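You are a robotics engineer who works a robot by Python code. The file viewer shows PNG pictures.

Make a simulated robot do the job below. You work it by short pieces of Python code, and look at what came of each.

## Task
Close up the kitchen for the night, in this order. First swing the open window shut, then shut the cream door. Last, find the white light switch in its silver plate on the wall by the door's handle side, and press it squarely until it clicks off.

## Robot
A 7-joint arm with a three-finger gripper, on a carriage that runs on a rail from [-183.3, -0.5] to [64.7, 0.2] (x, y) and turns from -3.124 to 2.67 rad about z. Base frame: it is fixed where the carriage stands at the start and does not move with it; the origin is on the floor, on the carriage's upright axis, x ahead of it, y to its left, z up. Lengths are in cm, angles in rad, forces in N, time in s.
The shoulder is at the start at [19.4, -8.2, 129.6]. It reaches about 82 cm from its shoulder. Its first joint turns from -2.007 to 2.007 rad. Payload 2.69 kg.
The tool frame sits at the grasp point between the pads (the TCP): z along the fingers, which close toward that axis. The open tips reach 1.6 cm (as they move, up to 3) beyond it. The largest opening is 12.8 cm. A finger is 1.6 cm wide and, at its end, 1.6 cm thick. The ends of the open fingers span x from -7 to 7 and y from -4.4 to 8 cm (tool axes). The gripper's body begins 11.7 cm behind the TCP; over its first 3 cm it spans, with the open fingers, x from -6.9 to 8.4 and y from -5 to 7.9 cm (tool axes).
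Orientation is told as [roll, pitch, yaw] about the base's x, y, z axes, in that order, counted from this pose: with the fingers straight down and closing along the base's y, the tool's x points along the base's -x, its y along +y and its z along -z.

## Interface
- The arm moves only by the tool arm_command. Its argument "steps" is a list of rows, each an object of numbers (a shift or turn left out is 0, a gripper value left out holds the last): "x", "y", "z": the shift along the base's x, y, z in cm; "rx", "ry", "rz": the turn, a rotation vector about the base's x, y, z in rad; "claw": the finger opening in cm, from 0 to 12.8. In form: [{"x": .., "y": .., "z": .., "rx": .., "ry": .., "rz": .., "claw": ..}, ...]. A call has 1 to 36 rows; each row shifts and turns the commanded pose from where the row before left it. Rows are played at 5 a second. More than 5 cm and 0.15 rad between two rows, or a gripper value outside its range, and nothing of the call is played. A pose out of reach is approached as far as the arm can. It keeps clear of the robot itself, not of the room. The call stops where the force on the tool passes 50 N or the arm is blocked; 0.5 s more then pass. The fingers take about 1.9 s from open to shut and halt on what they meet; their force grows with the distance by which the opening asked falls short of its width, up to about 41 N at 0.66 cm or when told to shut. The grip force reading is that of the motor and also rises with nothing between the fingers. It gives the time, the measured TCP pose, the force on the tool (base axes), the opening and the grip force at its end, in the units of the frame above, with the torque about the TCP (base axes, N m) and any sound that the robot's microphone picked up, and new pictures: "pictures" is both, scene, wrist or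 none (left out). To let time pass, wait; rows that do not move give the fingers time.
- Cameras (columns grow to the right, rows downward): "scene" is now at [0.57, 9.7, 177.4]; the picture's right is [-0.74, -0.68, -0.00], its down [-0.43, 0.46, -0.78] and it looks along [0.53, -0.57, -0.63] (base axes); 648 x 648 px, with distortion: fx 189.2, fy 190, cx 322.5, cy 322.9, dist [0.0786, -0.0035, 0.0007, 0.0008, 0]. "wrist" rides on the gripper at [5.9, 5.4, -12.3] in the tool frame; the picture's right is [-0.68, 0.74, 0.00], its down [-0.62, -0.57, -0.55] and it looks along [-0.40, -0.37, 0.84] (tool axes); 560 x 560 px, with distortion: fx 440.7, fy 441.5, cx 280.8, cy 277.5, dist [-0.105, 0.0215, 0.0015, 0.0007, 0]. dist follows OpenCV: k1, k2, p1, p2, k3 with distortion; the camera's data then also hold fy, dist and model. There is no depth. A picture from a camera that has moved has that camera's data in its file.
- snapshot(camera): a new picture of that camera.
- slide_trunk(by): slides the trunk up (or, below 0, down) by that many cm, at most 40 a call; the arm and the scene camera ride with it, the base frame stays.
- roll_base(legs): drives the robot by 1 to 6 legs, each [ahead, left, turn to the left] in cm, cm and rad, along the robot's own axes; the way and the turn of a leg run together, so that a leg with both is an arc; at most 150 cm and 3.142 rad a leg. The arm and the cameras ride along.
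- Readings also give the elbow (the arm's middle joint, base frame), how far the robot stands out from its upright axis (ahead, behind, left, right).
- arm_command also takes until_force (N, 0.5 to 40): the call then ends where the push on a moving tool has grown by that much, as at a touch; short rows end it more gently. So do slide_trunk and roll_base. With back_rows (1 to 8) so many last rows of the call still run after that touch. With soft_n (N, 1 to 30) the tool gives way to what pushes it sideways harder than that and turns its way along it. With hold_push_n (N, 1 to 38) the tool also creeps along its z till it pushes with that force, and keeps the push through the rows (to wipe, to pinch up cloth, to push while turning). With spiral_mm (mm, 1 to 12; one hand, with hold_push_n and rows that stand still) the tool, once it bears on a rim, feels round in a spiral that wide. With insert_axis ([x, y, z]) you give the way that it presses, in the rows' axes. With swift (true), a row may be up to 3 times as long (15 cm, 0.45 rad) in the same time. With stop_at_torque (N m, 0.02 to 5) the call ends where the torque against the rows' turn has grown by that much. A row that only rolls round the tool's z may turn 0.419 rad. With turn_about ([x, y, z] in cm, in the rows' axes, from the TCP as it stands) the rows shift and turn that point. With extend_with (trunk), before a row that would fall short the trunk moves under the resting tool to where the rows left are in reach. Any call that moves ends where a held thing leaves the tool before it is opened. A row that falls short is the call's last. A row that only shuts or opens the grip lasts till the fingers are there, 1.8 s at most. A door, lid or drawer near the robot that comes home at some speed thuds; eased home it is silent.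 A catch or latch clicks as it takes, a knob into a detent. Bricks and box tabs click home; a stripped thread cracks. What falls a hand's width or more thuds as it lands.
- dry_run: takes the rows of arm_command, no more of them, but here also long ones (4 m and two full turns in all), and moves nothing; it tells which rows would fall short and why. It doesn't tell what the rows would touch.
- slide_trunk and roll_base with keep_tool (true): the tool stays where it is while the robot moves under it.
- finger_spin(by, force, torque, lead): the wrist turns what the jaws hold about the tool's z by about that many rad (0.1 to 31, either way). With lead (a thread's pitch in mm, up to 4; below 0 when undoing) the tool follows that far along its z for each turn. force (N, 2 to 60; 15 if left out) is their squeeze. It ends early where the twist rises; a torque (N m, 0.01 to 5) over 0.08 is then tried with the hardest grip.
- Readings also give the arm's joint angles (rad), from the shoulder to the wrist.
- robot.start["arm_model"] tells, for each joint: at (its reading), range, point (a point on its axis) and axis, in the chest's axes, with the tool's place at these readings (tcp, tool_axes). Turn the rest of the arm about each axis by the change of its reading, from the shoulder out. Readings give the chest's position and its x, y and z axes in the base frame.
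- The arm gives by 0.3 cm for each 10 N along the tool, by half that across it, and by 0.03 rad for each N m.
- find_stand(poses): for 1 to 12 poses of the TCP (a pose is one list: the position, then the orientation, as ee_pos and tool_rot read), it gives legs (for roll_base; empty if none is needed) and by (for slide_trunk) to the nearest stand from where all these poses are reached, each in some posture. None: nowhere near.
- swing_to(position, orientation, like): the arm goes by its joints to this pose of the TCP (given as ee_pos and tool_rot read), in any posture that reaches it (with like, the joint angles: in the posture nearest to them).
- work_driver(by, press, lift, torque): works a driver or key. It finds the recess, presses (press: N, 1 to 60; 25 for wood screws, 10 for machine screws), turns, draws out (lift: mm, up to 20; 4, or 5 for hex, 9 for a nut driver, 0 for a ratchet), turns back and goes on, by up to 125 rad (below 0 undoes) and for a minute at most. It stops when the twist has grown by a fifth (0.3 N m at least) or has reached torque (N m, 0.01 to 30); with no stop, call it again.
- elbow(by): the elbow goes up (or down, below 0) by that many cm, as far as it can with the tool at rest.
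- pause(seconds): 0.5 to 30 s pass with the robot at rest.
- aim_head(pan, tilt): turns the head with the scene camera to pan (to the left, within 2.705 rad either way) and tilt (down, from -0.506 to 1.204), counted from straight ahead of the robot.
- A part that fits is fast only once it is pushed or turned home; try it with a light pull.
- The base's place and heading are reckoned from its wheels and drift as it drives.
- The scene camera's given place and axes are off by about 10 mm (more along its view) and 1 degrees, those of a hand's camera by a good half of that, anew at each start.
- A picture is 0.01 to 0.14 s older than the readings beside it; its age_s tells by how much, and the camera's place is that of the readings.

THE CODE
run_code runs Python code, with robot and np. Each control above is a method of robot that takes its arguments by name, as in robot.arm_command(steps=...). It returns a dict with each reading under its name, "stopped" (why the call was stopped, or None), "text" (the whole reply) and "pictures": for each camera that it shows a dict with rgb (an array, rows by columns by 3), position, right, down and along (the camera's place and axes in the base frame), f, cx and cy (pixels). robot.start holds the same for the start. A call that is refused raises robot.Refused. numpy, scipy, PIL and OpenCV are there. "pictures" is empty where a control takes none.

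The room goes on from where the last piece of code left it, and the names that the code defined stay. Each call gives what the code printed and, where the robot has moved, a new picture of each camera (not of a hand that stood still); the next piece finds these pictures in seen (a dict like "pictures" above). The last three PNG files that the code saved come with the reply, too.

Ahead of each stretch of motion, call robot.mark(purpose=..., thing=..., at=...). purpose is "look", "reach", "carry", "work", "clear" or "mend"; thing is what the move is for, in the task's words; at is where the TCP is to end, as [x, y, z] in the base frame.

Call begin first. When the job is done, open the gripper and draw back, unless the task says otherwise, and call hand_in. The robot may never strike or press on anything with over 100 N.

Request:
begin()

```text
The code runs in /workdir/runs/start0.
time_s: 0.0
ee_pos: [4.31, -42.56, 100.06]
tool_rot: [0.0, 0.001, 0.0]
ft_force: [-0.2, 0.0, 0.7]
wrist_torque: [-0.01, 0.0, 0.0]
opening: 12.79
gripper_force: 0.0
joint angles: [0.546, 1.438, 0.869, 1.82, -0.133, 0.522, -2.117]
elbow: [9.72, -30.25, 147.53]
trunk travel left (down, up): [-93.3, 5.7]
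robot x, y, heading: [0.01, -0.1, 0.004]
stands out: [85.7, 204.4, 23.9, 48.2]
chest position: [-0.01, -0.05, 131.65]
chest axes: [[1.0, -0.0001, 0.0002], [0.0001, 1.0, 0.0001], [-0.0002, -0.0001, 1.0]]
head pan, tilt: [-0.826, 0.681]
at 0 s; pictures: scene, wrist
```

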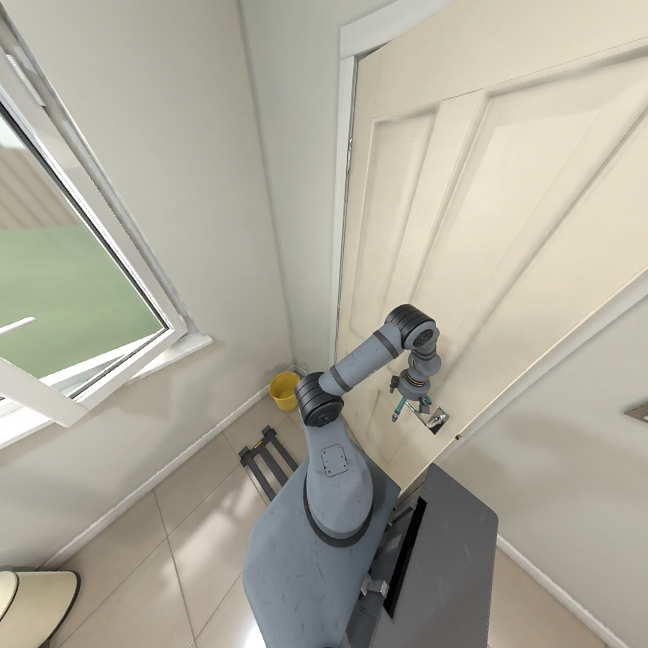

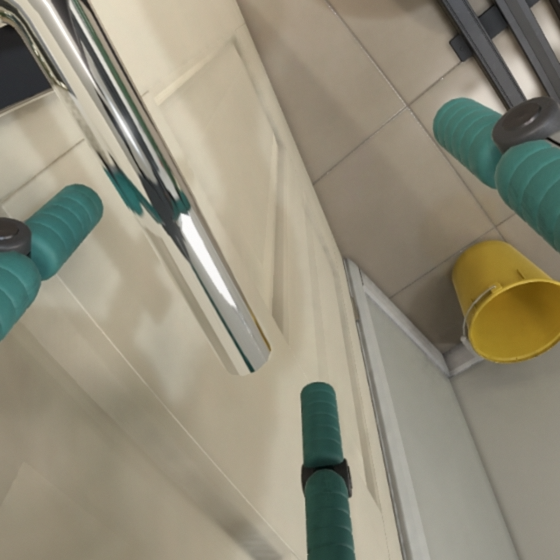

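```python
import json, cv2
from PIL import Image
s=robot.start
for k,v in s.items():
    if k not in('pictures',): print(k, v)
for k,p in s['pictures'].items():
    print(k,{a:b for a,b in p.items() if a!='rgb'})
Image.fromarray(s['pictures']['scene']['rgb']).resize((1296,1296),Image.LANCZOS).save('s0.png')
print([m for m in dir(robot) if not m.startswith('_')])
```

```text
stopped None
text time_s: 0.0
ee_pos: [4.31, -42.56, 100.06]
tool_rot: [0.0, 0.001, 0.0]
ft_force: [-0.2, 0.0, 0.7]
wrist_torque: [-0.01, 0.0, 0.0]
opening: 12.79
gripper_force: 0.0
joint angles: [0.546, 1.438, 0.869, 1.82, -0.133, 0.522, -2.117]
elbow: [9.72, -30.25, 147.53]
trunk travel left (down, up): [-93.3, 5.7]
robot x, y, heading: [0.01, -0.1, 0.004]
stands out: [85.7, 204.4, 23.9, 48.2]
chest position: [-0.01, -0.05, 131.65]
chest axes: [[1.0, -0.0001, 0.0002], [0.0001, 1.0, 0.0001], [-0.0002, -0.0001, 1.0]]
head pan, tilt: [-0.826, 0.681]
time_s 0.0
ee_pos [4.31, -42.56, 100.06]
tool_rot [0.0, 0.001, 0.0]
ft_force [-0.2, 0.0, 0.7]
wrist_torque [-0.01, 0.0, 0.0]
opening 12.79
gripper_force 0.0
joint angles [0.546, 1.438, 0.869, 1.82, -0.133, 0.522, -2.117]
elbow [9.72, -30.25, 147.53]
trunk travel left (down, up) [-93.3, 5.7]
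robot x, y, heading [0.01, -0.1, 0.004]
stands out [85.7, 204.4, 23.9, 48.2]
chest position [-0.01, -0.05, 131.65]
chest axes [[1.0, -0.0001, 0.0002], [0.0001, 1.0, 0.0001], [-0.0002, -0.0001, 1.0]]
head pan, tilt [-0.826, 0.681]
arm_model {'at': [0.54576, 1.4385, 0.8697, 1.8209, -0.13299, 0.52116, -2.11656], 'range': [[-1.95477, 1.95477], [-2.35619, 2.35619], [-0.31416, 2.70526], [0.03491, 2.56563], [-2.86234, 2.86234], [-2.86234, 2.86234], [-3.00197, 3.00197]], 'point': [[6.02, 0.01, -10.0], [19.44, -8.14, -2.0], [19.44, -8.14, 0.0], [9.71, -30.31, 15.84], [7.14, -36.18, 10.66], [4.36, -42.51, -3.6], [4.35, -42.52, -10.6]], 'axis': [[-0.0002, -0.0001, -1.0], [-0.0002, -0.0001, -1.0], [0.9157, -0.4019, -0.0001], [0.9157, -0.4019, -0.0001], [-0.1753, -0.3992, -0.9], [0.7397, -0.45, -0.5003], [-0.0007, -0.0009, -1.0]], 'slides': [False, False, False, False, False, False, False], 'tcp': [4.34, -42.54, -31.6], 'tool_axes': [[-1.0, 0.0002, 0.0007], [0.0002, 1.0, -0.0009], [-0.0007, -0.0009, -1.0]]}
scene {'position': array([  0.57,   9.7 , 177.4 ]), 'right': array([-7.355e-01, -6.775e-01, -2.000e-04]), 'down': array([-0.4263,  0.463 , -0.7771]), 'along': array([ 0.5266, -0.5715, -0.6294]), 'f': 189.2, 'cx': 322.5, 'cy': 322.9, 'fy': 190.0, 'dist': array([ 0.0786, -0.0035,  0.0007,  0.0008,  0.    ]), 'model': 'radial', 'age_s': 0.042}
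wrist {'position': array([ -1.6 , -37.17, 112.36]), 'right': array([ 0.6762,  0.7366, -0.0011]), 'down': array([ 0.6162, -0.5649,  0.5487]), 'along': array([ 0.4036, -0.3717, -0.836 ]), 'f': 440.7, 'cx': 280.8, 'cy': 277.5, 'fy': 441.5, 'dist': array([-0.105 ,  0.0215,  0.0015,  0.0007,  0.    ]), 'model': 'radial', 'age_s': 0.035}
['Refused', 'start']
at 0 s; pictures: s0.png
```

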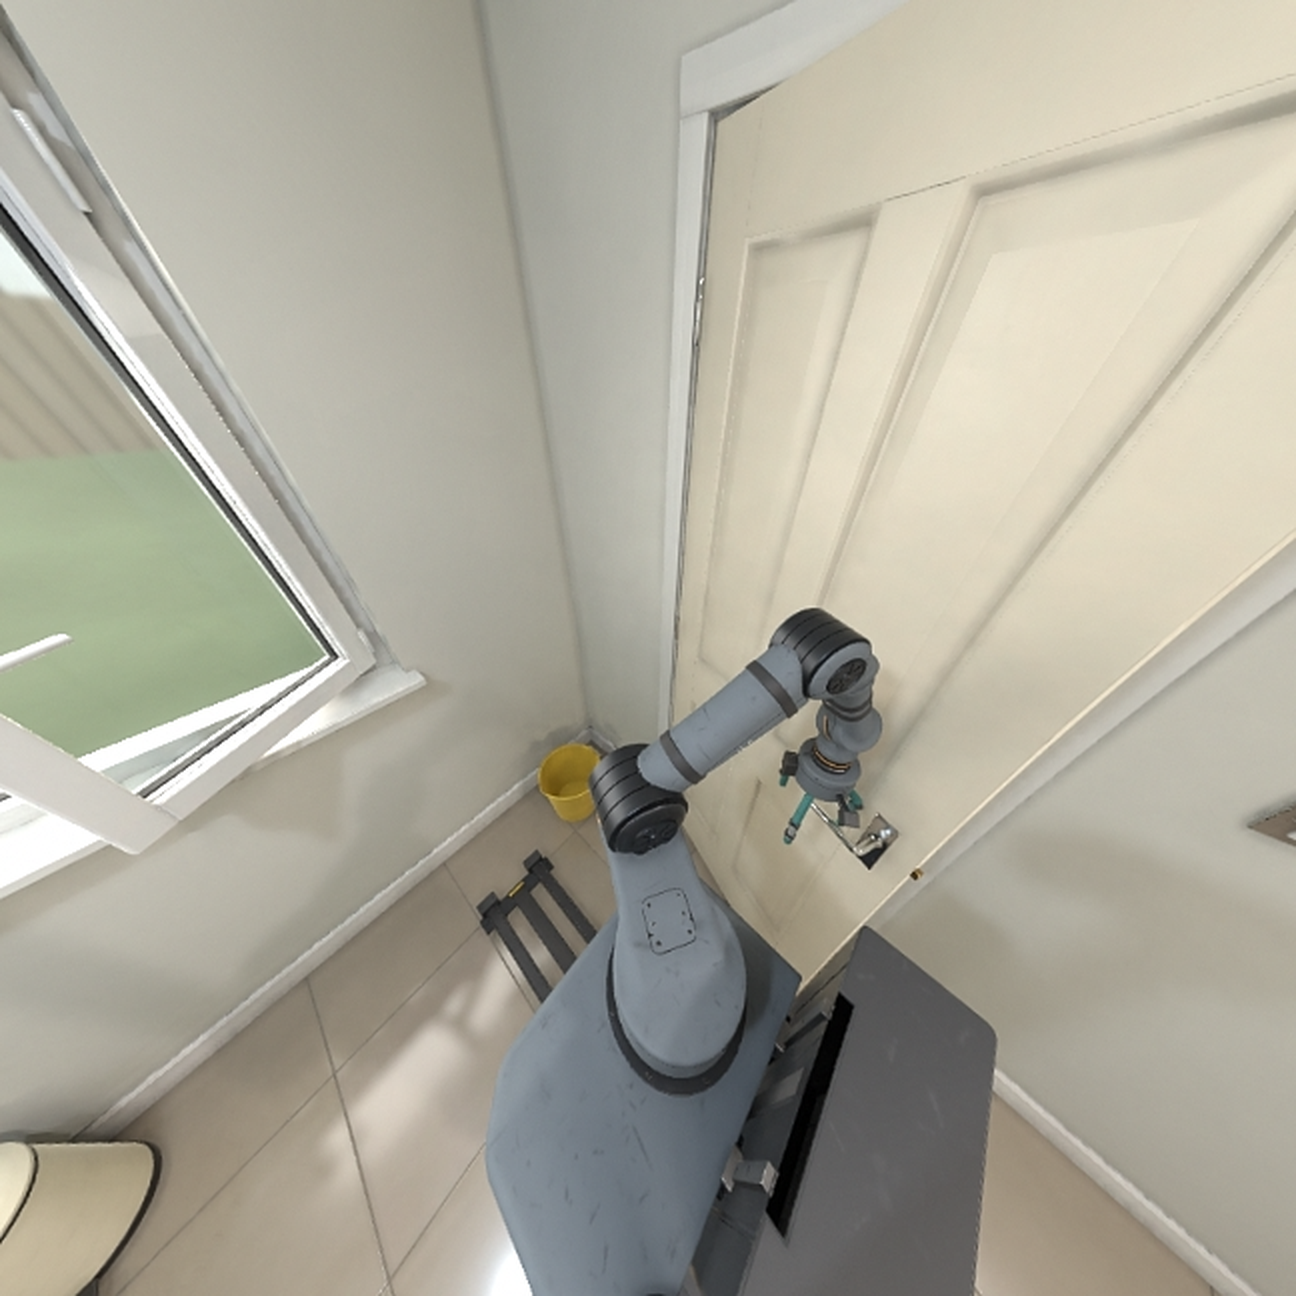

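```python
P={}
P['s0']=s['pictures']['scene']; P['w0']=s['pictures']['wrist']
def KD(p):
    return np.array([[p['f'],0,p['cx']],[0,p.get('fy',p['f']),p['cy']],[0,0,1.]]), np.array(p['dist'],float)
def ray(p,u,v):
    K,D=KD(p)
    x=cv2.undistortPointsIter(np.array([[[u,v]]],float),K,D,None,None,(cv2.TERM_CRITERIA_COUNT|cv2.TERM_CRITERIA_EPS,200,1e-10))[0,0]
    d=x[0]*np.array(p['right'])+x[1]*np.array(p['down'])+np.array(p['along'])
    return np.array(p['position'],float), d/np.linalg.norm(d)
def proj(p,X):
    K,D=KD(p); X=np.atleast_2d(np.array(X,float))-np.array(p['position'])
    c=np.stack([X@np.array(p['right']),X@np.array(p['down']),X@np.array(p['along'])],1)
    uv,_=cv2.projectPoints(c,np.zeros(3),np.zeros(3),K,D)
    return uv[:,0]
def onplane(p,u,v,ax,val):
    o,d=ray(p,u,v); return o+d*(val-o[ax])/d[ax]
def tri(obs):
    A=np.zeros((3,3));b=np.zeros(3);rs=[]
    for p,u,v in obs:
        o,d=ray(p,u,v);M=np.eye(3)-np.outer(d,d);A+=M;b+=M@o;rs.append((o,d))
    X=np.linalg.solve(A,b)
    return X,[np.linalg.norm(np.cross(X-o,d)) for o,d in rs]
def crop(p,x0,y0,x1,y1,k,name,step=20):
    im=Image.fromarray(p['rgb']).crop((x0,y0,x1,y1)).resize(((x1-x0)*k,(y1-y0)*k),Image.BICUBIC)
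    a=np.array(im).copy()
    for x in range((x0//step+1)*step,x1,step):
        X=int((x-x0+.5)*k); cv2.line(a,(X,0),(X,8),(255,0,0),1); cv2.putText(a,str(x),(X-12,20),0,0.4,(255,0,0),1)
    for y in range((y0//step+1)*step,y1,step):
        Y=int((y-y0+.5)*k); cv2.line(a,(0,Y),(8,Y),(255,0,0),1); cv2.putText(a,str(y),(10,Y+4),0,0.4,(255,0,0),1)
    Image.fromarray(a).save(name)
np.set_printoptions(precision=2,suppress=True)
robot.mark(purpose="look",thing="window",at=s['ee_pos'])
r=robot.aim_head(pan=0.35,tilt=0.3)
P['s1']=r['pictures']['scene']
print(r['text']); print({a:b for a,b in P['s1'].items() if a!='rgb'})
crop(P['s1'],0,0,648,648,2,'s1.png',50)
```

```text
time_s: 1.8
ee_pos: [4.33, -42.55, 100.05]
tool_rot: [0.0, 0.001, 0.0]
ft_force: [-0.4, -0.4, 0.7]
wrist_torque: [0.03, -0.03, -0.03]
opening: 12.79
gripper_force: 0.1
joint angles: [0.546, 1.438, 0.869, 1.82, -0.133, 0.522, -2.117]
elbow: [9.72, -30.25, 147.53]
trunk travel left (down, up): [-93.3, 5.7]
robot x, y, heading: [0.01, -0.1, 0.004]
stands out: [85.7, 204.4, 24.8, 48.2]
chest position: [0.02, -0.04, 131.65]
chest axes: [[1.0, -0.0001, 0.0], [0.0001, 1.0, 0.0], [0.0, 0.0, 1.0]]
head pan, tilt: [0.349, 0.302]
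{'position': array([  4.12,  20.57, 181.34]), 'right': array([ 0.34, -0.94,  0.  ]), 'down': array([-0.28, -0.1 , -0.95]), 'along': array([ 0.9 ,  0.33, -0.3 ]), 'f': 189.2, 'cx': 322.5, 'cy': 322.9, 'fy': 190.0, 'dist': array([ 0.08, -0.  ,  0.  ,  0.  ,  0.  ]), 'model': 'radial', 'age_s': 0.022}
at 2 s; pictures: scene, wrist, s1.png
```

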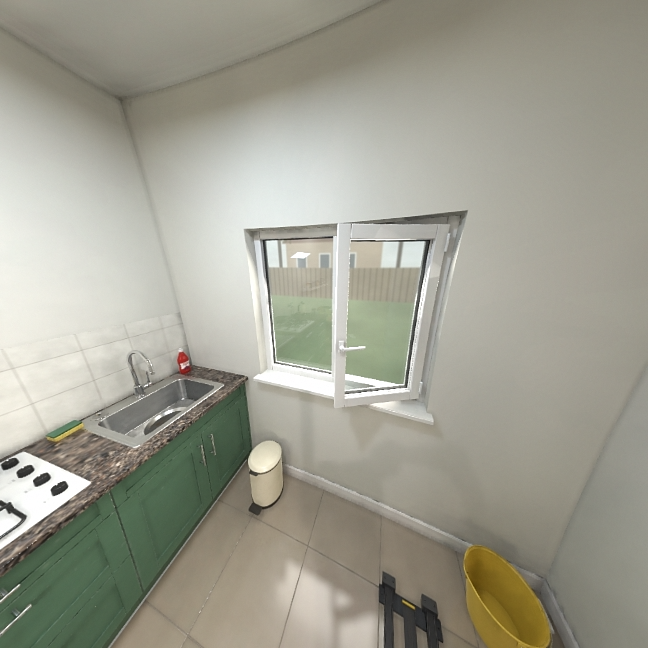

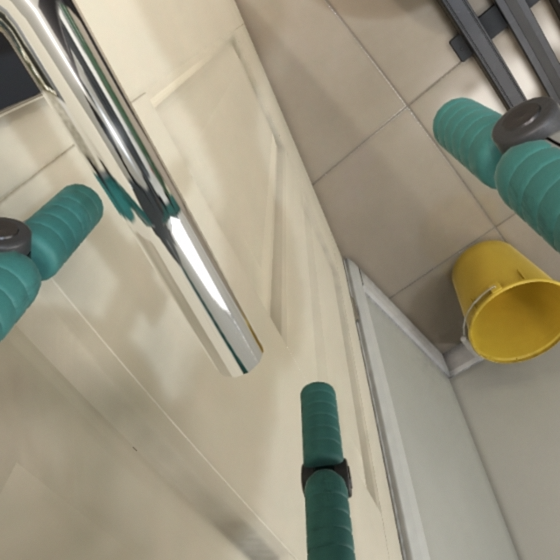

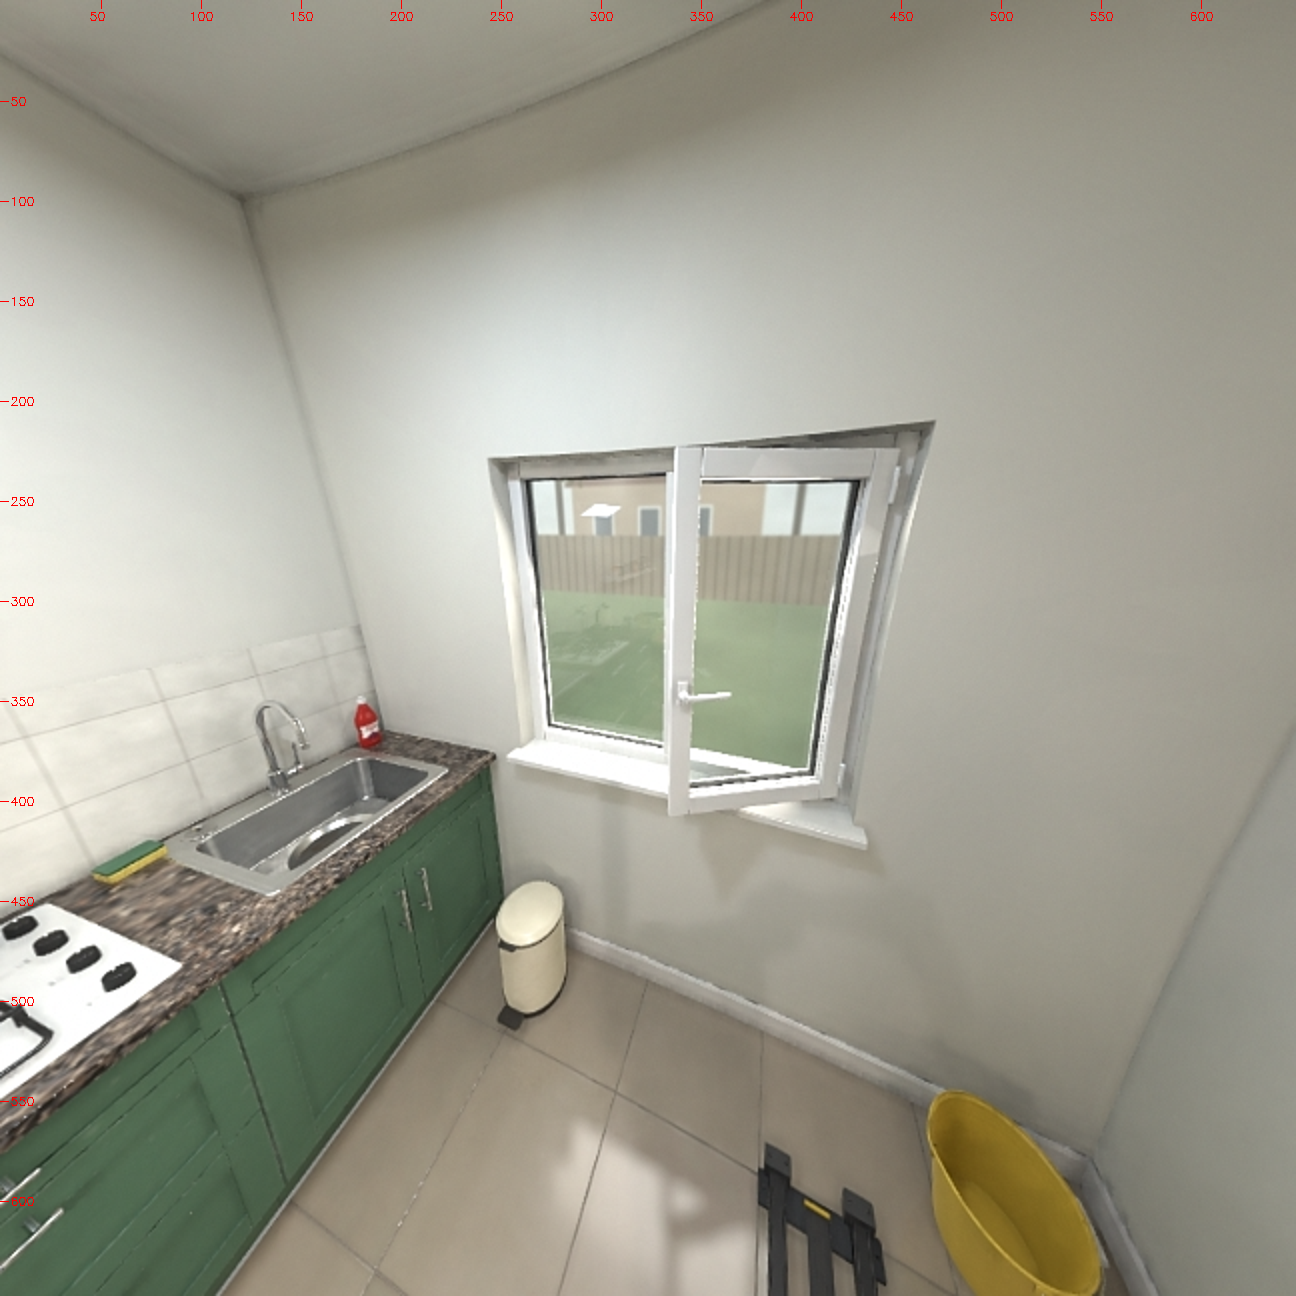

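```python
P['w1']=seen['wrist']
r=robot.snapshot(camera='wrist'); P['w2']=r['pictures']['wrist']; print(r['text'])
a=np.concatenate([P['w0']['rgb'],P['w1']['rgb'],P['w2']['rgb']],1)
Image.fromarray(a).save('cmp.png')
p=P['s1']
for n,(u,v) in dict(skirt1=(324,490),skirt2=(381,516),skirt3=(455,552),skirt0=(286,472)).items(): print(n,onplane(p,u,v,2,0))
p=P['s0']
for n,(u,v) in dict(skirt1=(153,490),skirt2=(222,433),skD=(498,546),skD2=(606,643)).items(): print(n,onplane(p,u,v,2,0))
crop(P['s1'],310,200,480,440,5,'c1.png',10)
crop(P['s0'],0,280,240,460,5,'c0.png',10)
```

```text
taken
skirt1 [114.77  59.67   0.  ]
skirt2 [114.83  14.75  -0.  ]
skirt3 [114.88 -30.11   0.  ]
skirt0 [116.01  96.59   0.  ]
skirt1 [112.05  59.79   0.  ]
skirt2 [111.76  14.82   0.  ]
skD [-63.54 -70.1    0.  ]
skD2 [-99.22 -70.13   0.  ]
at 2 s; pictures: cmp.png, c1.png, c0.png
```

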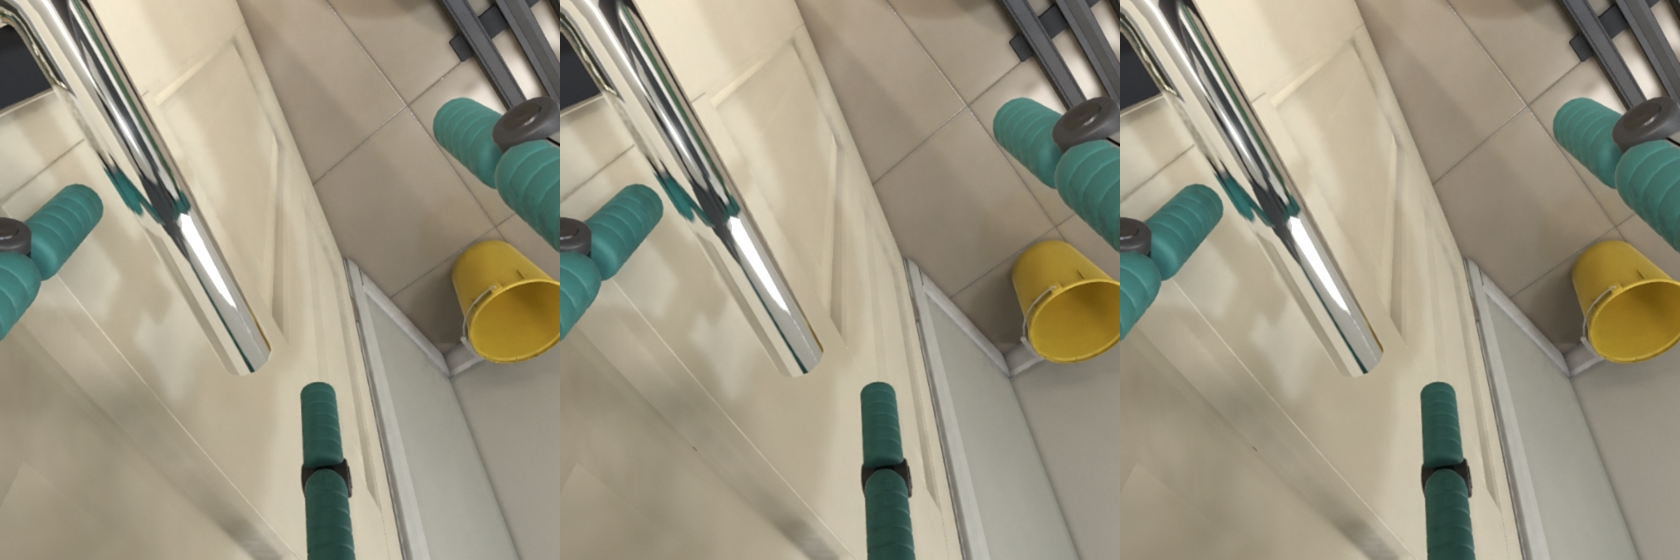

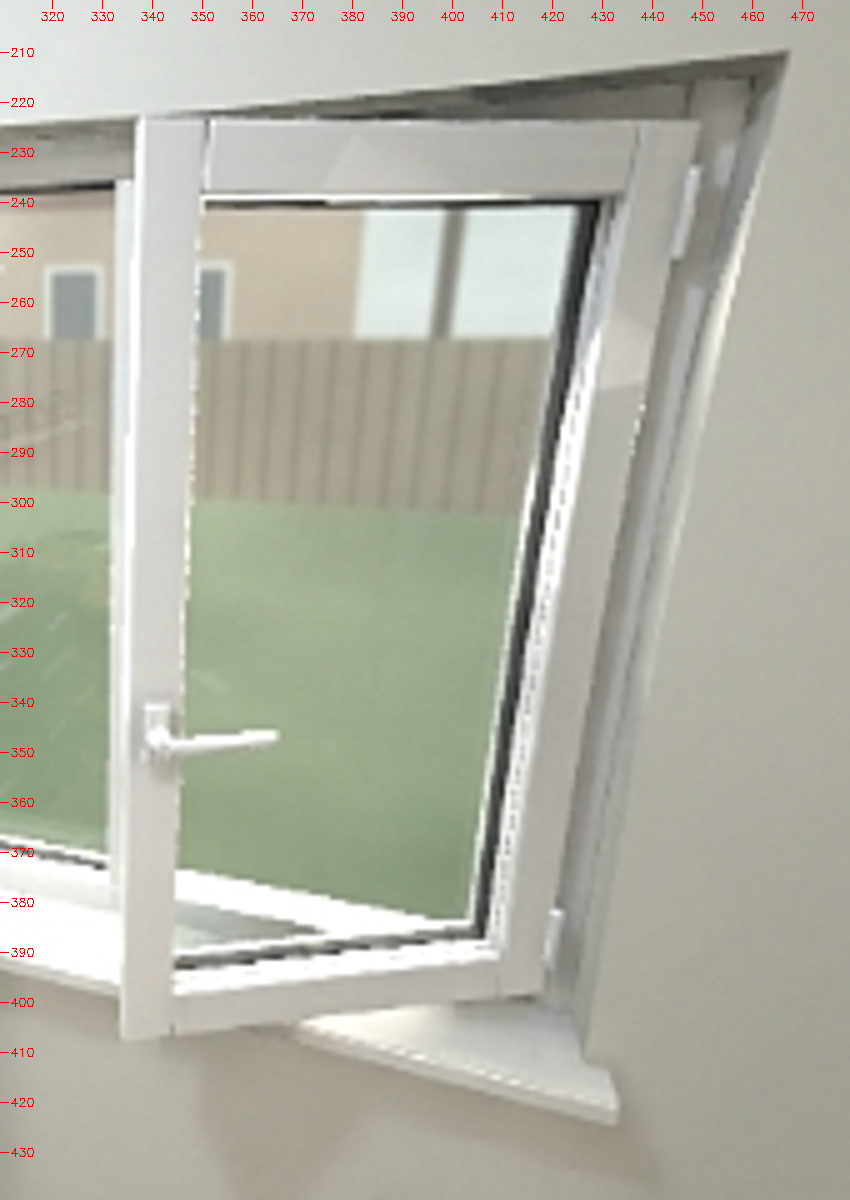

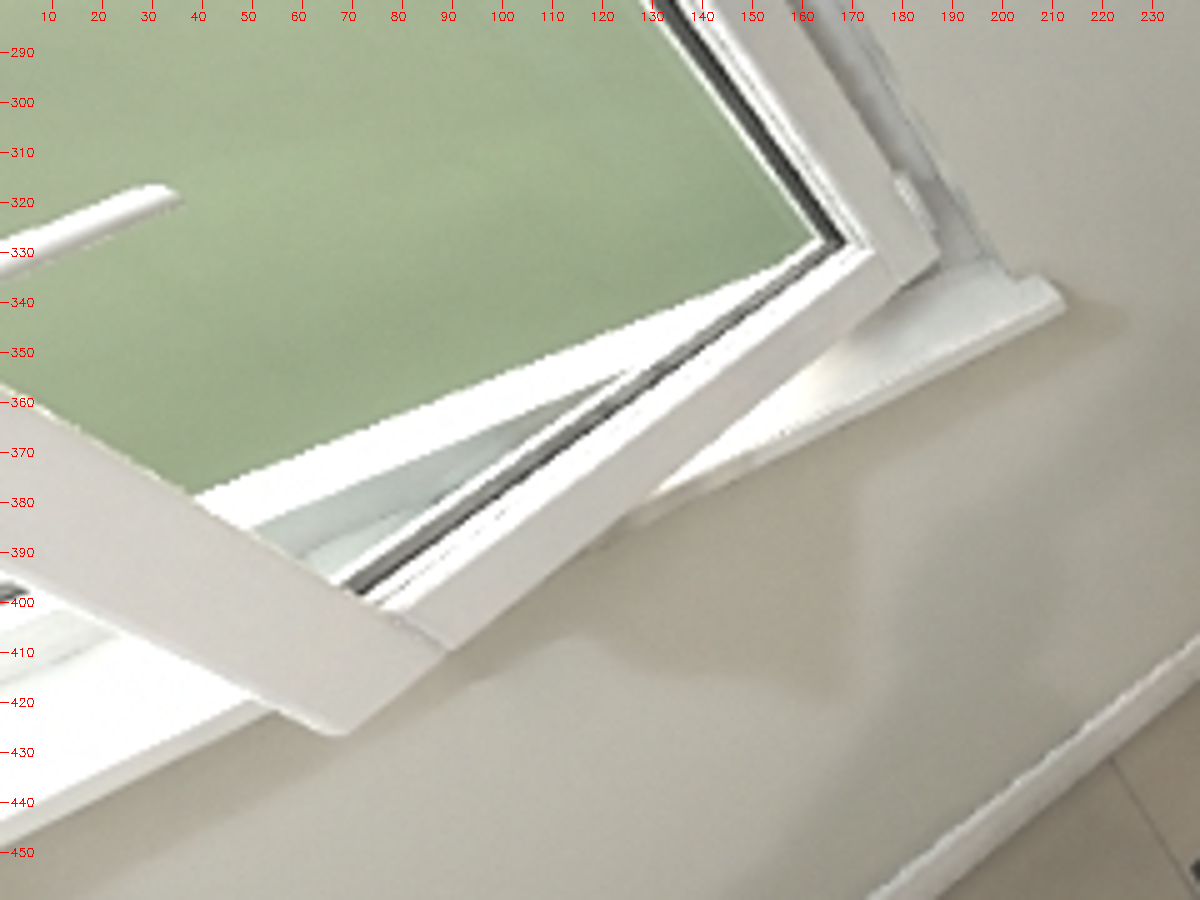

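```python
crop(P['s0'],370,350,490,470,8,'d0.png',10)
p=P['s0']
print('hinge top',onplane(p,358.5,60,1,-70))
print('hinge mid',onplane(p,338,330,1,-70))
w=P['w1']
for uv in [(315,185),(342,255),(236,0),(270,85)]: print('door bottom',uv,onplane(w,*uv,2,1))
print('arch foot',onplane(w,350,258,2,0),'corner',onplane(w,447,355,2,0))
print('lever tip',tri([(P['s0'],406,402),(P['w0'],250,365)]))
print('sash corner',tri([(P['s0'],68,426.5),(P['s1'],335,407.3)]))
print('sash hinge corner',tri([(P['s0'],187.5,331),(P['s1'],418,398.5)]))
print('sill corner',tri([(P['s0'],212.5,339.5),(P['s1'],433,421)]))
print('handle tip',tri([(P['s0'],33,318),(P['s1'],365,347)]))
for n,uv in dict(revTR=(467.5,209.5),revBR=(426,412),revTL=(244,229),revBL=(260,373)).items(): print(n,onplane(P['s1'],*uv,0,115))
```

```text
hinge top [ 59.41 -70.   198.67]
hinge mid [ 59.46 -70.    91.33]
door bottom (315, 185) [ 36.6 -60.    1. ]
door bottom (342, 255) [ 58.47 -68.14   1.  ]
door bottom (236, 0) [ -8.51 -44.45   1.  ]
door bottom (270, 85) [  9.93 -51.43   1.  ]
arch foot [ 61.43 -67.29   0.  ] corner [115.94 -66.06   0.  ]
lever tip (array([  3.55, -42.75, 104.42]), [np.float64(0.22502178740594517), np.float64(0.22502178740593165)])
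sash corner (array([96.31, 46.51, 98.04]), [np.float64(0.586007587802586), np.float64(0.5860075878026025)])
sash hinge corner (array([124.17,  -0.84,  97.46]), [np.float64(0.41346294903580555), np.float64(0.413462949035814)])
sill corner (array([123.3 , -10.41,  84.18]), [np.float64(0.6659840155235939), np.float64(0.6659840155235847)])
handle tip (array([101.39,  31.57, 137.67]), [np.float64(0.4119449301410363), np.float64(0.4119449301410037)])
revTR [115.    -4.34 201.76]
revBR [115.    -4.29  96.54]
revTL [115.   114.32 201.45]
revBL [115.   114.97  96.54]
at 2 s; pictures: d0.png
```

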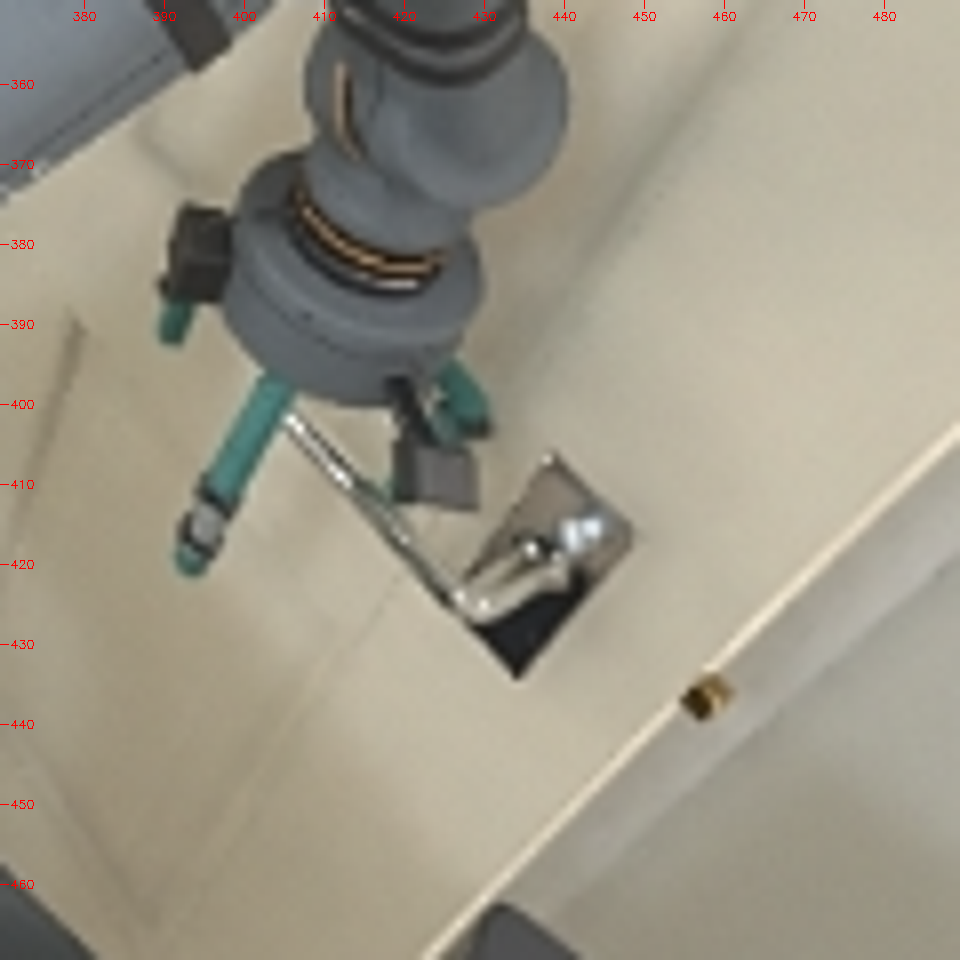

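```python
from scipy.spatial.transform import Rotation as Ro
from scipy.optimize import least_squares
def Rcam(p):
    R=np.stack([p['right'],p['down'],p['along']],1).astype(float)
    U,_,Vt=np.linalg.svd(R); return U@Vt
def segs(p,minlen=25):
    K,D=KD(p); K2=K.copy(); K2[:2]*=2
    m1,m2=cv2.initUndistortRectifyMap(K,D,None,K2,(p['rgb'].shape[1]*2,p['rgb'].shape[0]*2),cv2.CV_32FC1)
    g=cv2.remap(cv2.cvtColor(p['rgb'],cv2.COLOR_RGB2GRAY),m1,m2,cv2.INTER_CUBIC)
    L=cv2.createLineSegmentDetector(cv2.LSD_REFINE_STD,0.6).detect(g)[0].reshape(-1,4)
    out=[]
    Ki=np.linalg.inv(K2)
    for x1,y1,x2,y2 in L:
        l=np.hypot(x2-x1,y2-y1)/2
        if l<minlen: continue
        a=Ki@[x1,y1,1];b=Ki@[x2,y2,1];a/=np.linalg.norm(a);b/=np.linalg.norm(b)
        n=np.cross(a,b);ang=np.linalg.norm(n);out.append((n/ang,ang,(x1/2,y1/2,x2/2,y2/2)))
    return out
def calib(keys):
    items=[]
    for k in keys:
        R=Rcam(P[k])
        for n,ang,_ in segs(P[k]):
            e=np.abs(R@n); i=np.argsort(e)
            if e[i[0]]<0.04 and e[i[1]]>0.1: items.append((R,n,i[0],ang))
    def f(x):
        dR=Ro.from_rotvec(x[:3]).as_matrix(); A=Ro.from_rotvec([0,0,x[3]]).as_matrix()
        return np.array([(R@dR@n)@A[:,i]*min(ang,0.5)/0.2 for R,n,i,ang in items])
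    q=least_squares(f,np.zeros(4),loss='cauchy',f_scale=0.003)
    print(len(items),np.degrees(q.x),np.median(abs(f(q.x))),np.median(abs(f(q.x*0))))
    return q.x
cal=calib(['s0','s1']); calib(['s0']); calib(['s1'])
def fix(p,x=None,t=(0,0,0)):
    x=cal if x is None else x
    R0=Rcam(p);R=R0@Ro.from_rotvec(x[:3]).as_matrix(); q=dict(p); q['right'],q['down'],q['along']=R.T; q['position']=np.array(p['position'])+R0@np.array(t); return q
S0,S1=fix(P['s0']),fix(P['s1'])
for n,(u,v) in dict(skirt1=(324,490),skirt2=(381,516),skirt3=(455,552)).items(): print(n,onplane(S1,u,v,2,0))
for n,(u,v) in dict(skirt1=(153,490),skirt2=(222,433),skD=(498,546),skD2=(606,643)).items(): print(n,onplane(S0,u,v,2,0))
print('sash corner',tri([(S0,68,426.5),(S1,335,407.3)]))
print('sash hinge corner',tri([(S0,187.5,331),(S1,418,398.5)]))
print('sill corner',tri([(S0,212.5,339.5),(S1,433,421)]))
print('handle tip',tri([(S0,33,318),(S1,365,347)]))
```

```text
162 [-0.13  0.48  0.26 -0.08] 0.0027714490100362007 0.0050574427826251146
72 [-0.1  -0.67 -0.69  1.45] 0.002901142305623201 0.004954279904978157
90 [-0.13 -4.09 -1.16  4.64] 0.002587733141712712 0.005210710373752287
skirt1 [114.48  58.77   0.  ]
skirt2 [114.09  13.91   0.  ]
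skirt3 [113.71 -30.86   0.  ]
skirt1 [111.84  58.76   0.  ]
skirt2 [111.13  13.87   0.  ]
skD [-64.82 -69.49   0.  ]
skD2 [-100.59  -69.24    0.  ]
sash corner (array([96.94, 45.88, 97.31]), [np.float64(0.5449151064244406), np.float64(0.5449151064244422)])
sash hinge corner (array([124.17,  -1.97,  96.86]), [np.float64(0.3756089738433609), np.float64(0.37560897384336084)])
sill corner (array([123.21, -11.56,  83.51]), [np.float64(0.623548100856211), np.float64(0.6235481008562159)])
handle tip (array([101.89,  30.75, 137.21]), [np.float64(0.3879908933587348), np.float64(0.3879908933587403)])
at 2 s; pictures: none, as the robot has not moved
```

```python
for hx in (116,119,122):
    hb=onplane(S1,418,398.5,0,hx); ht=onplane(S1,449,224,0,hx)
    fb=onplane(S1,334,407.3,2,hb[2]); ft=onplane(S1,337.5,222.8,2,ht[2])
    d=fb-hb; print(hb,ht,fb,ft,np.linalg.norm(d),np.degrees(np.arctan2(-d[0],d[1])))
AM=s['arm_model']
def fk(q,chest=(0,0,131.65),cax=np.eye(3)):
    pts=np.array(AM['point']+[AM['tcp']],float); ax=np.array(AM['axis'],float); T=np.array(AM['tool_axes'],float).T
    for i in range(7):
        R=Ro.from_rotvec(ax[i]/np.linalg.norm(ax[i])*(q[i]-AM['at'][i])).as_matrix()
        pts[i+1:]=(pts[i+1:]-pts[i])@R.T+pts[i]; ax[i+1:]=ax[i+1:]@R.T; T=R@T
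    C=np.array(cax).T
    return pts@C.T+np.array(chest),C@T
R00=np.diag([-1.,1,-1])
def Rtool(rpy): return Ro.from_euler('xyz',rpy).as_matrix()@R00
def rpy(R): return Ro.from_matrix(R@R00.T).as_euler('xyz')
def Rpoint(yaw,down=0,roll=0):
    return Ro.from_euler('z',yaw).as_matrix()@Ro.from_euler('y',-(np.pi/2-down)).as_matrix()@R00@Ro.from_euler('z',roll).as_matrix()
from scipy.interpolate import PchipInterpolator
from scipy.spatial.transform import Slerp
def path(p0,R0,wps,ds=4.0,dr=0.13,claw0=None):
    # wps: list of (pos,R,claw)
    ps=[np.array(p0,float)]+[np.array(w[0],float) for w in wps]; Rs=[R0]+[w[1] for w in wps]
    t=[0]
    for i in range(1,len(ps)):
        t.append(t[-1]+max(np.linalg.norm(ps[i]-ps[i-1])/(wps[i-1][3] if len(wps[i-1])>3 else ds),Ro.from_matrix(Rs[i]@Rs[i-1].T).magnitude()/dr,1e-3))
    f=PchipInterpolator(t,np.array(ps)); sl=Slerp(t,Ro.from_matrix(Rs))
    n=int(np.ceil(t[-1]))
    while True:
        tt=np.linspace(0,t[-1],n+1); X=f(tt); RR=sl(np.clip(tt,0,t[-1]))
        if np.linalg.norm(np.diff(X,axis=0),axis=1).max()<4.9: break
        n+=1
    rows=[]
    for i in range(n):
        d=X[i+1]-X[i]; w=(RR[i+1]*RR[i].inv()).as_rotvec()
        row=dict(zip(('x','y','z','rx','ry','rz'),[float(v) for v in (*d,*w)]))
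        if claw0 is not None: row['claw']=float(np.interp(tt[i+1],t,[claw0]+[w_[2] for w_ in wps]))
        rows.append(row)
    return rows
cur=dict(ee_pos=[4.33,-42.55,100.05],tool_rot=[0,0.001,0])
bx=42
Rd=Rtool(cur['tool_rot'])
wps=[((4.8,-42.3,110),Rd,12.8,3.0),((16,-33,118),Rpoint(0.05,1.3),12.8),((42,-5,124),Rpoint(0.3,0.7),4),((38,34,126),Rpoint(0.55,0.15),0)]
rows=path(cur['ee_pos'],Rd,wps,claw0=12.8); print(len(rows))
print(robot.dry_run(steps=rows)['text'])
print(robot.find_stand(poses=[[80,34,126,*rpy(Rpoint(0.55,0.15))],[118,50,126,*rpy(Rpoint(0.15,0.15))]])['text'])
```

```text
[116.    -0.53 103.01] [116.    -0.16 196.83] [ 91.16  44.62 103.01] [ 89.8   44.31 196.83] 51.53199291667275 28.818074890615698
[119.    -1.1  100.91] [119.    -0.72 197.25] [ 93.49  45.26 100.91] [ 92.1   44.94 197.25] 52.91379465737724 28.818074890615698
[122.    -1.66  98.81] [122.    -1.28 197.67] [95.83 45.91 98.81] [ 94.4   45.58 197.67] 54.29559639808172 28.818074890615698
27
would fall short: row 20, 21, 22, 23, 24, 25, 26, 27 (row 20: joint 2, 4, 7 at its end (1 is at the shoulder); short by 0.8 cm and 0.017 rad; another posture of the arm reaches the last pose; with extend_with the robot looks for a place from which the rows are in reach)
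legs: [[59.71, 0.18, 0.0], [0.0, 0.0, 0.524]]
by: 0.0
at 2 s; pictures: scene, wrist
```

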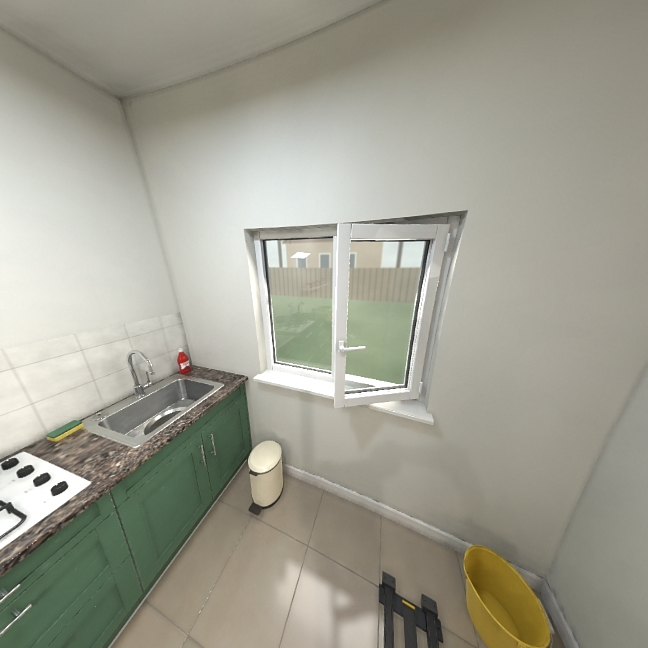

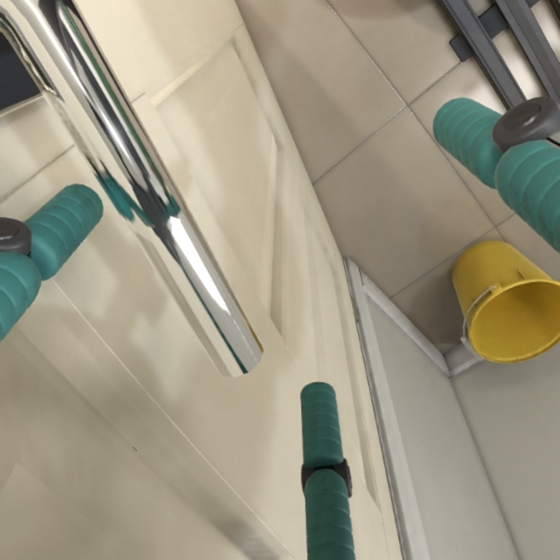

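```python
for roll in (0,-0.8,-1.6):
  for fin in ((54,4,124),):
    wps=[((4.8,-42.3,110),Rd,12.8,3.0),((18,-36,116),Rpoint(0.0,1.4,roll*0.15),12.8),((48,-20,121),Rpoint(0.0,0.75,roll*0.65),4),(fin,Rpoint(0.0,0.25,roll),0)]
    rows=path(cur['ee_pos'],Rd,wps,claw0=12.8); 
    print(roll,fin,len(rows),robot.dry_run(steps=rows)['text'])
    wps2=wps+[((65,4,124),Rpoint(-0.05,0.25,roll),0),((90,-1,124),Rpoint(-0.4,0.2,roll),0)]
    rows2=path(fin,wps[-1][1],wps2[-2:],ds=4.8)
    r=robot.dry_run(steps=rows+rows2);print('   ',len(rows+rows2),r['text'])
print(r.keys())
```

```text
0 (54, 4, 124) 23 would fall short: row 21, 22, 23 (row 21: joint 2, 7 at its end (1 is at the shoulder); short by 0.9 cm and 0.017 rad; another posture of the arm reaches the last pose; with extend_with the robot looks for a place from which the rows are in reach)
    31 would fall short: row 21, 22, 23 (row 21: joint 2, 7 at its end (1 is at the shoulder); short by 0.9 cm and 0.017 rad; another posture of the arm reaches the last pose; with extend_with the robot looks for a place from which the rows are in reach)
-0.8 (54, 4, 124) 23 would fall short: row 18, 19, 20, 21, 22, 23 (row 18: joint 2, 7 at its end (1 is at the shoulder); short by 0.5 cm and 0.017 rad; another posture of the arm reaches the last pose; with extend_with the robot looks for a place from which the rows are in reach)
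    31 would fall short: row 18, 19, 20, 21, 22, 23 (row 18: joint 2, 7 at its end (1 is at the shoulder); short by 0.5 cm and 0.017 rad; another posture of the arm reaches the last pose; with extend_with the robot looks for a place from which the rows are in reach)
-1.6 (54, 4, 124) 23 would fall short: row 16, 17, 18, 19, 20, 21, 22, 23 (row 16: joint 2, 7 at its end (1 is at the shoulder); short by 2.0 cm and 0.087 rad; another posture of the arm reaches the last pose; with extend_with the robot looks for a place from which the rows are in reach)
    31 would fall short: row 16, 17, 18, 19, 20, 21, 22, 23 (row 16: joint 2, 7 at its end (1 is at the shoulder); short by 2.0 cm and 0.087 rad; another posture of the arm reaches the last pose; with extend_with the robot looks for a place from which the rows are in reach)
dict_keys(['stopped', 'text', 'would fall short', 'pictures'])
at 2 s; pictures: scene, wrist
```

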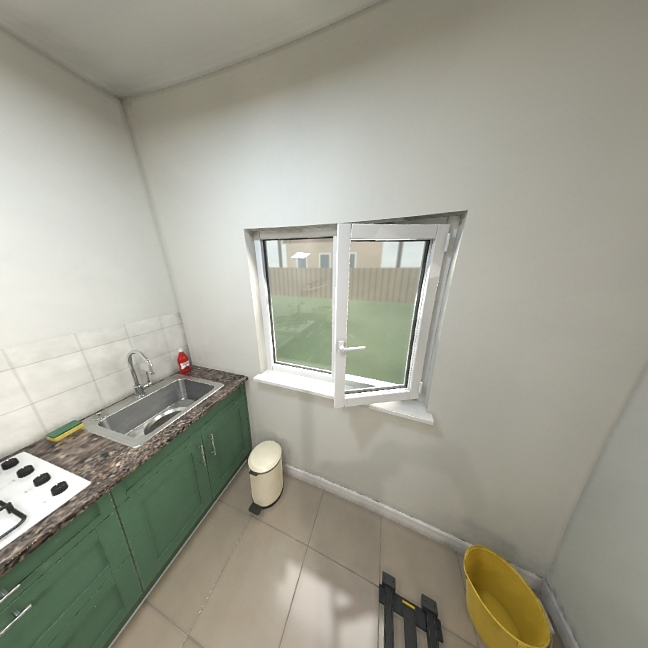

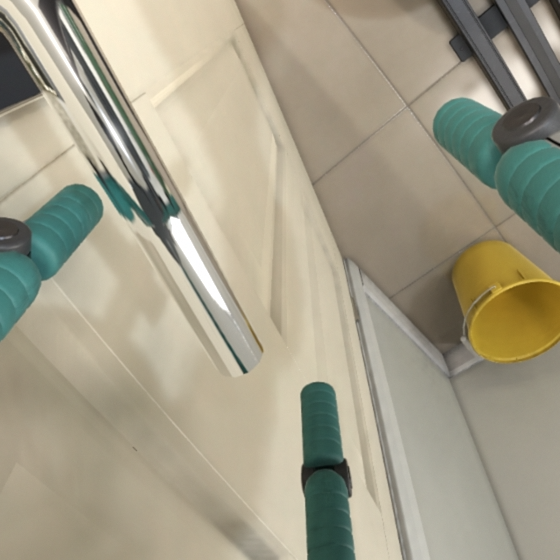

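```python
RNG=np.array(AM['range'])
def fkJ(q,chest=(0,0,131.65)):
    pts=np.array(AM['point']+[AM['tcp']],float); ax=np.array(AM['axis'],float); T=np.array(AM['tool_axes'],float).T
    for i in range(7):
        R=Ro.from_rotvec(ax[i]/np.linalg.norm(ax[i])*(q[i]-AM['at'][i])).as_matrix()
        pts[i+1:]=(pts[i+1:]-pts[i])@R.T+pts[i]; ax[i+1:]=ax[i+1:]@R.T; T=R@T
    J=np.vstack([np.cross(ax,pts[7]-pts[:7]).T/100,ax.T])
    return pts+np.array(chest),T,J
def ik(q,p,R,chest=(0,0,131.65)):
    q=np.array(q,float)
    for _ in range(60):
        pts,T,J=fkJ(q,chest); e=np.r_[(p-pts[7])/100,Ro.from_matrix(R@T.T).as_rotvec()]
        if np.linalg.norm(e)<1e-4: break
        q=np.clip(q+J.T@np.linalg.solve(J@J.T+1e-4*np.eye(6),e),RNG[:,0],RNG[:,1])
    return q,np.linalg.norm(e),pts
def sim(q,p,R,rows,every=3,chest=(0,0,131.65),head=0):
    p=np.array(p,float); H=Ro.from_euler('z',head).as_matrix(); c=np.array(chest,float)
    for i,w in enumerate(rows):
        p=p+[w.get(k,0) for k in 'xyz']; R=Ro.from_rotvec([w.get(k,0) for k in('rx','ry','rz')]).as_matrix()@R
        q,e,pts=ik(q,H.T@(p-c),H.T@R,(0,0,0)); pts=pts@H.T+c
        if i%every==0 or i==len(rows)-1: print(i,p,'q',q,'el',pts[3],'wr',pts[5],round(e,3))
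    return q,p,R
for roll in (0.8,1.6,2.4):
  for fin in ((58,-6,124),):
    wps=[((4.8,-42.3,110),Rd,12.8,3.0),((20,-38,115),Rpoint(0.0,1.35,roll*0.15),12.8),((48,-24,120),Rpoint(0.0,0.75,roll*0.65),4),(fin,Rpoint(-0.1,0.25,roll),0)]
    rows=path(cur['ee_pos'],Rd,wps,claw0=12.8); 
    rows2=path(fin,wps[-1][1],[((65,-6,124),Rpoint(-0.15,0.25,roll),0),((88,-14,124),Rpoint(-0.5,0.2,roll),0)],ds=4.8)
    r=robot.dry_run(steps=rows+rows2);print(roll,'   ',len(rows),len(rows+rows2),r['text'])
    sim(s['joint angles'],cur['ee_pos'],Rd,rows+rows2)
```

```text
0.8     21 28 would fall short: row 26, 27, 28 (row 26: joint 5 at its end (1 is at the shoulder); short by 3.3 cm and 0.052 rad; another posture of the arm reaches the last pose; with extend_with the robot looks for a place from which the rows are in reach)
0 [  4.38 -42.53 103.64] q [ 0.56  1.43  0.77  1.84 -0.16  0.62 -2.14] el [ 10.36 -28.86 149.9 ] wr [  4.4  -42.52 131.64] 0.0
3 [  5.53 -42.09 111.  ] q [ 0.59  1.39  0.56  1.85 -0.18  0.86 -2.22] el [ 11.82 -25.51 154.07] wr [  4.65 -42.13 138.99] 0.0
6 [ 17.63 -38.77 114.48] q [ 0.43  1.38  0.41  1.97 -0.    0.96 -2.14] el [ 16.79 -20.82 156.54] wr [ 12.36 -38.81 141.98] 0.0
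9 [ 28.98 -34.71 116.72] q [ 0.29  1.38  0.34  2.07  0.25  1.02 -2.08] el [ 19.84 -17.32 157.52] wr [ 18.11 -35.41 142.52] 0.0
12 [ 40.1  -29.63 118.4 ] q [ 0.1   1.4   0.32  2.19  0.63  0.99 -2.07] el [ 22.55 -13.79 157.82] wr [ 23.76 -30.38 141.13] 0.0
15 [ 48.8  -23.18 120.23] q [-0.15  1.48  0.32  2.35  1.12  0.98 -2.23] el [ 24.47  -9.76 157.78] wr [ 27.71 -23.13 138.65] 0.0
18 [ 54.99 -13.74 122.43] q [-0.49  1.6   0.41  2.56  1.65  1.25 -2.62] el [ 26.35  -5.84 156.57] wr [ 29.62 -12.54 134.21] 0.0
21 [ 62.51  -6.   124.  ] q [-0.88  1.52  0.58  2.46  2.2   1.46 -2.71] el [ 30.97   1.02 153.77] wr [ 35.61  -2.43 130.93] 0.0
24 [ 75.53  -7.81 124.  ] q [-0.77  1.09  0.74  2.02  2.83  1.12 -2.64] el [ 38.07   4.18 150.57] wr [ 49.53   0.45 130.32] 0.0
27 [ 88. -14. 124.] q [-1.05  1.33  1.59  0.03  2.23 -0.3  -1.26] el [ 41.37   5.67 127.44] wr [ 63.92  -0.84 129.56] 0.0
1.6     22 29 would fall short: row 27, 28, 29 (row 27: joint 5 at its end (1 is at the shoulder); short by 3.3 cm and 0.052 rad; another posture of the arm reaches the last pose; with extend_with the robot looks for a place from which the rows are in reach)
0 [  4.37 -42.53 103.61] q [ 0.56  1.43  0.77  1.84 -0.16  0.62 -2.14] el [ 10.36 -28.88 149.88] wr [  4.4  -42.52 131.61] 0.0
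3 [  5.47 -42.1  110.95] q [ 0.59  1.39  0.56  1.85 -0.19  0.86 -2.2 ] el [ 11.8  -25.56 154.03] wr [  4.63 -42.19 138.94] 0.0
6 [ 17.4  -38.85 114.43] q [ 0.43  1.39  0.42  1.97 -0.01  0.96 -2.04] el [ 16.71 -20.93 156.46] wr [ 12.21 -38.94 141.95] 0.0
9 [ 28.78 -34.75 116.7 ] q [ 0.3   1.37  0.36  2.04  0.22  1.05 -1.83] el [ 19.81 -17.86 157.32] wr [ 18.13 -36.15 142.55] 0.0
12 [ 40.01 -29.65 118.41] q [ 0.11  1.39  0.33  2.16  0.59  1.02 -1.66] el [ 22.57 -14.36 157.66] wr [ 23.81 -31.19 141.2 ] 0.0
15 [ 48.46 -23.52 120.14] q [-0.13  1.47  0.32  2.34  1.09  0.98 -1.68] el [ 24.43  -9.96 157.83] wr [ 27.64 -23.56 138.86] 0.0
18 [ 54.22 -15.63 122.05] q [-0.38  1.55  0.38  2.53  1.53  1.18 -1.87] el [ 26.05  -7.14 156.97] wr [ 29.45 -15.25 135.11] 0.0
21 [ 58.  -6. 124.] q [-0.92  1.72  0.56  2.57  1.98  1.56 -1.99] el [ 28.25  -0.47 154.17] wr [ 31.01  -3.29 130.93] 0.0
24 [ 71.24  -6.65 124.  ] q [-0.82  1.21  0.67  2.19  2.63  1.24 -1.84] el [ 35.74   3.65 151.99] wr [ 44.82  -0.1  130.58] 0.0
27 [ 83.92 -11.55 124.  ] q [-1.17  1.47  1.15  1.07  2.86  0.53 -1.92] el [ 38.65   6.29 140.25] wr [ 58.36   0.22 128.85] 0.448
28 [ 88. -14. 124.] q [-1.05  1.33  1.59  0.03  2.23 -0.3  -0.46] el [ 41.37   5.67 127.44] wr [ 63.92  -0.84 129.57] 0.0
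2.4     26 33 would fall short: row 31, 32, 33 (row 31: joint 5 at its end (1 is at the shoulder); short by 3.3 cm and 0.052 rad; another posture of the arm reaches the last pose; with extend_with the robot looks for a place from which the rows are in reach)
0 [  4.37 -42.53 103.63] q [ 0.56  1.43  0.77  1.84 -0.16  0.62 -2.14] el [ 10.36 -28.87 149.89] wr [  4.4  -42.52 131.63] 0.0
3 [  5.53 -42.08 110.99] q [ 0.59  1.39  0.56  1.85 -0.19  0.87 -2.18] el [ 11.83 -25.56 154.03] wr [  4.67 -42.22 138.98] 0.0
6 [ 17.72 -38.75 114.51] q [ 0.42  1.39  0.42  1.96 -0.01  0.96 -1.93] el [ 16.87 -20.8  156.47] wr [ 12.47 -38.89 142.02] 0.0
9 [ 27.47 -35.24 116.49] q [ 0.31  1.35  0.37  2.    0.15  1.07 -1.63] el [ 19.65 -18.48 157.12] wr [ 17.87 -37.06 142.73] 0.0
12 [ 36.4  -31.51 117.88] q [ 0.19  1.35  0.36  2.08  0.39  1.09 -1.36] el [ 21.79 -16.29 157.33] wr [ 22.27 -34.11 141.91] 0.0
15 [ 44.02 -27.26 119.09] q [ 0.03  1.4   0.34  2.21  0.76  1.02 -1.19] el [ 23.52 -13.06 157.6 ] wr [ 25.77 -28.87 140.27] 0.0
18 [ 49.61 -22.25 120.48] q [-0.15  1.47  0.33  2.37  1.15  1.01 -1.15] el [ 24.67  -9.75 157.73] wr [ 27.97 -22.59 138.25] 0.0
21 [ 54.03 -15.97 121.97] q [-0.33  1.52  0.38  2.52  1.49  1.18 -1.2 ] el [ 26.06  -7.91 157.01] wr [ 29.34 -16.16 135.18] 0.0
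24 [ 57.27  -8.62 123.49] q [-0.76  1.69  0.51  2.57  1.84  1.45 -1.21] el [ 27.64  -2.9  154.97] wr [ 30.63  -6.9  131.94] 0.0
27 [ 66.91  -6.06 124.  ] q [-0.85  1.35  0.61  2.34  2.41  1.36 -1.06] el [ 33.39   2.48 153.09] wr [ 40.18  -1.25 130.83] 0.0
30 [ 79.76  -9.46 124.  ] q [-0.91  1.21  0.88  1.67  2.86  0.89 -1.03] el [ 38.92   5.21 147.34] wr [ 54.12   0.51 129.96] 0.15
32 [ 88. -14. 124.] q [-1.05  1.33  1.59  0.03  2.23 -0.3   0.34] el [ 41.37   5.67 127.44] wr [ 63.92  -0.84 129.57] 0.0
at 2 s; pictures: scene, wrist
```

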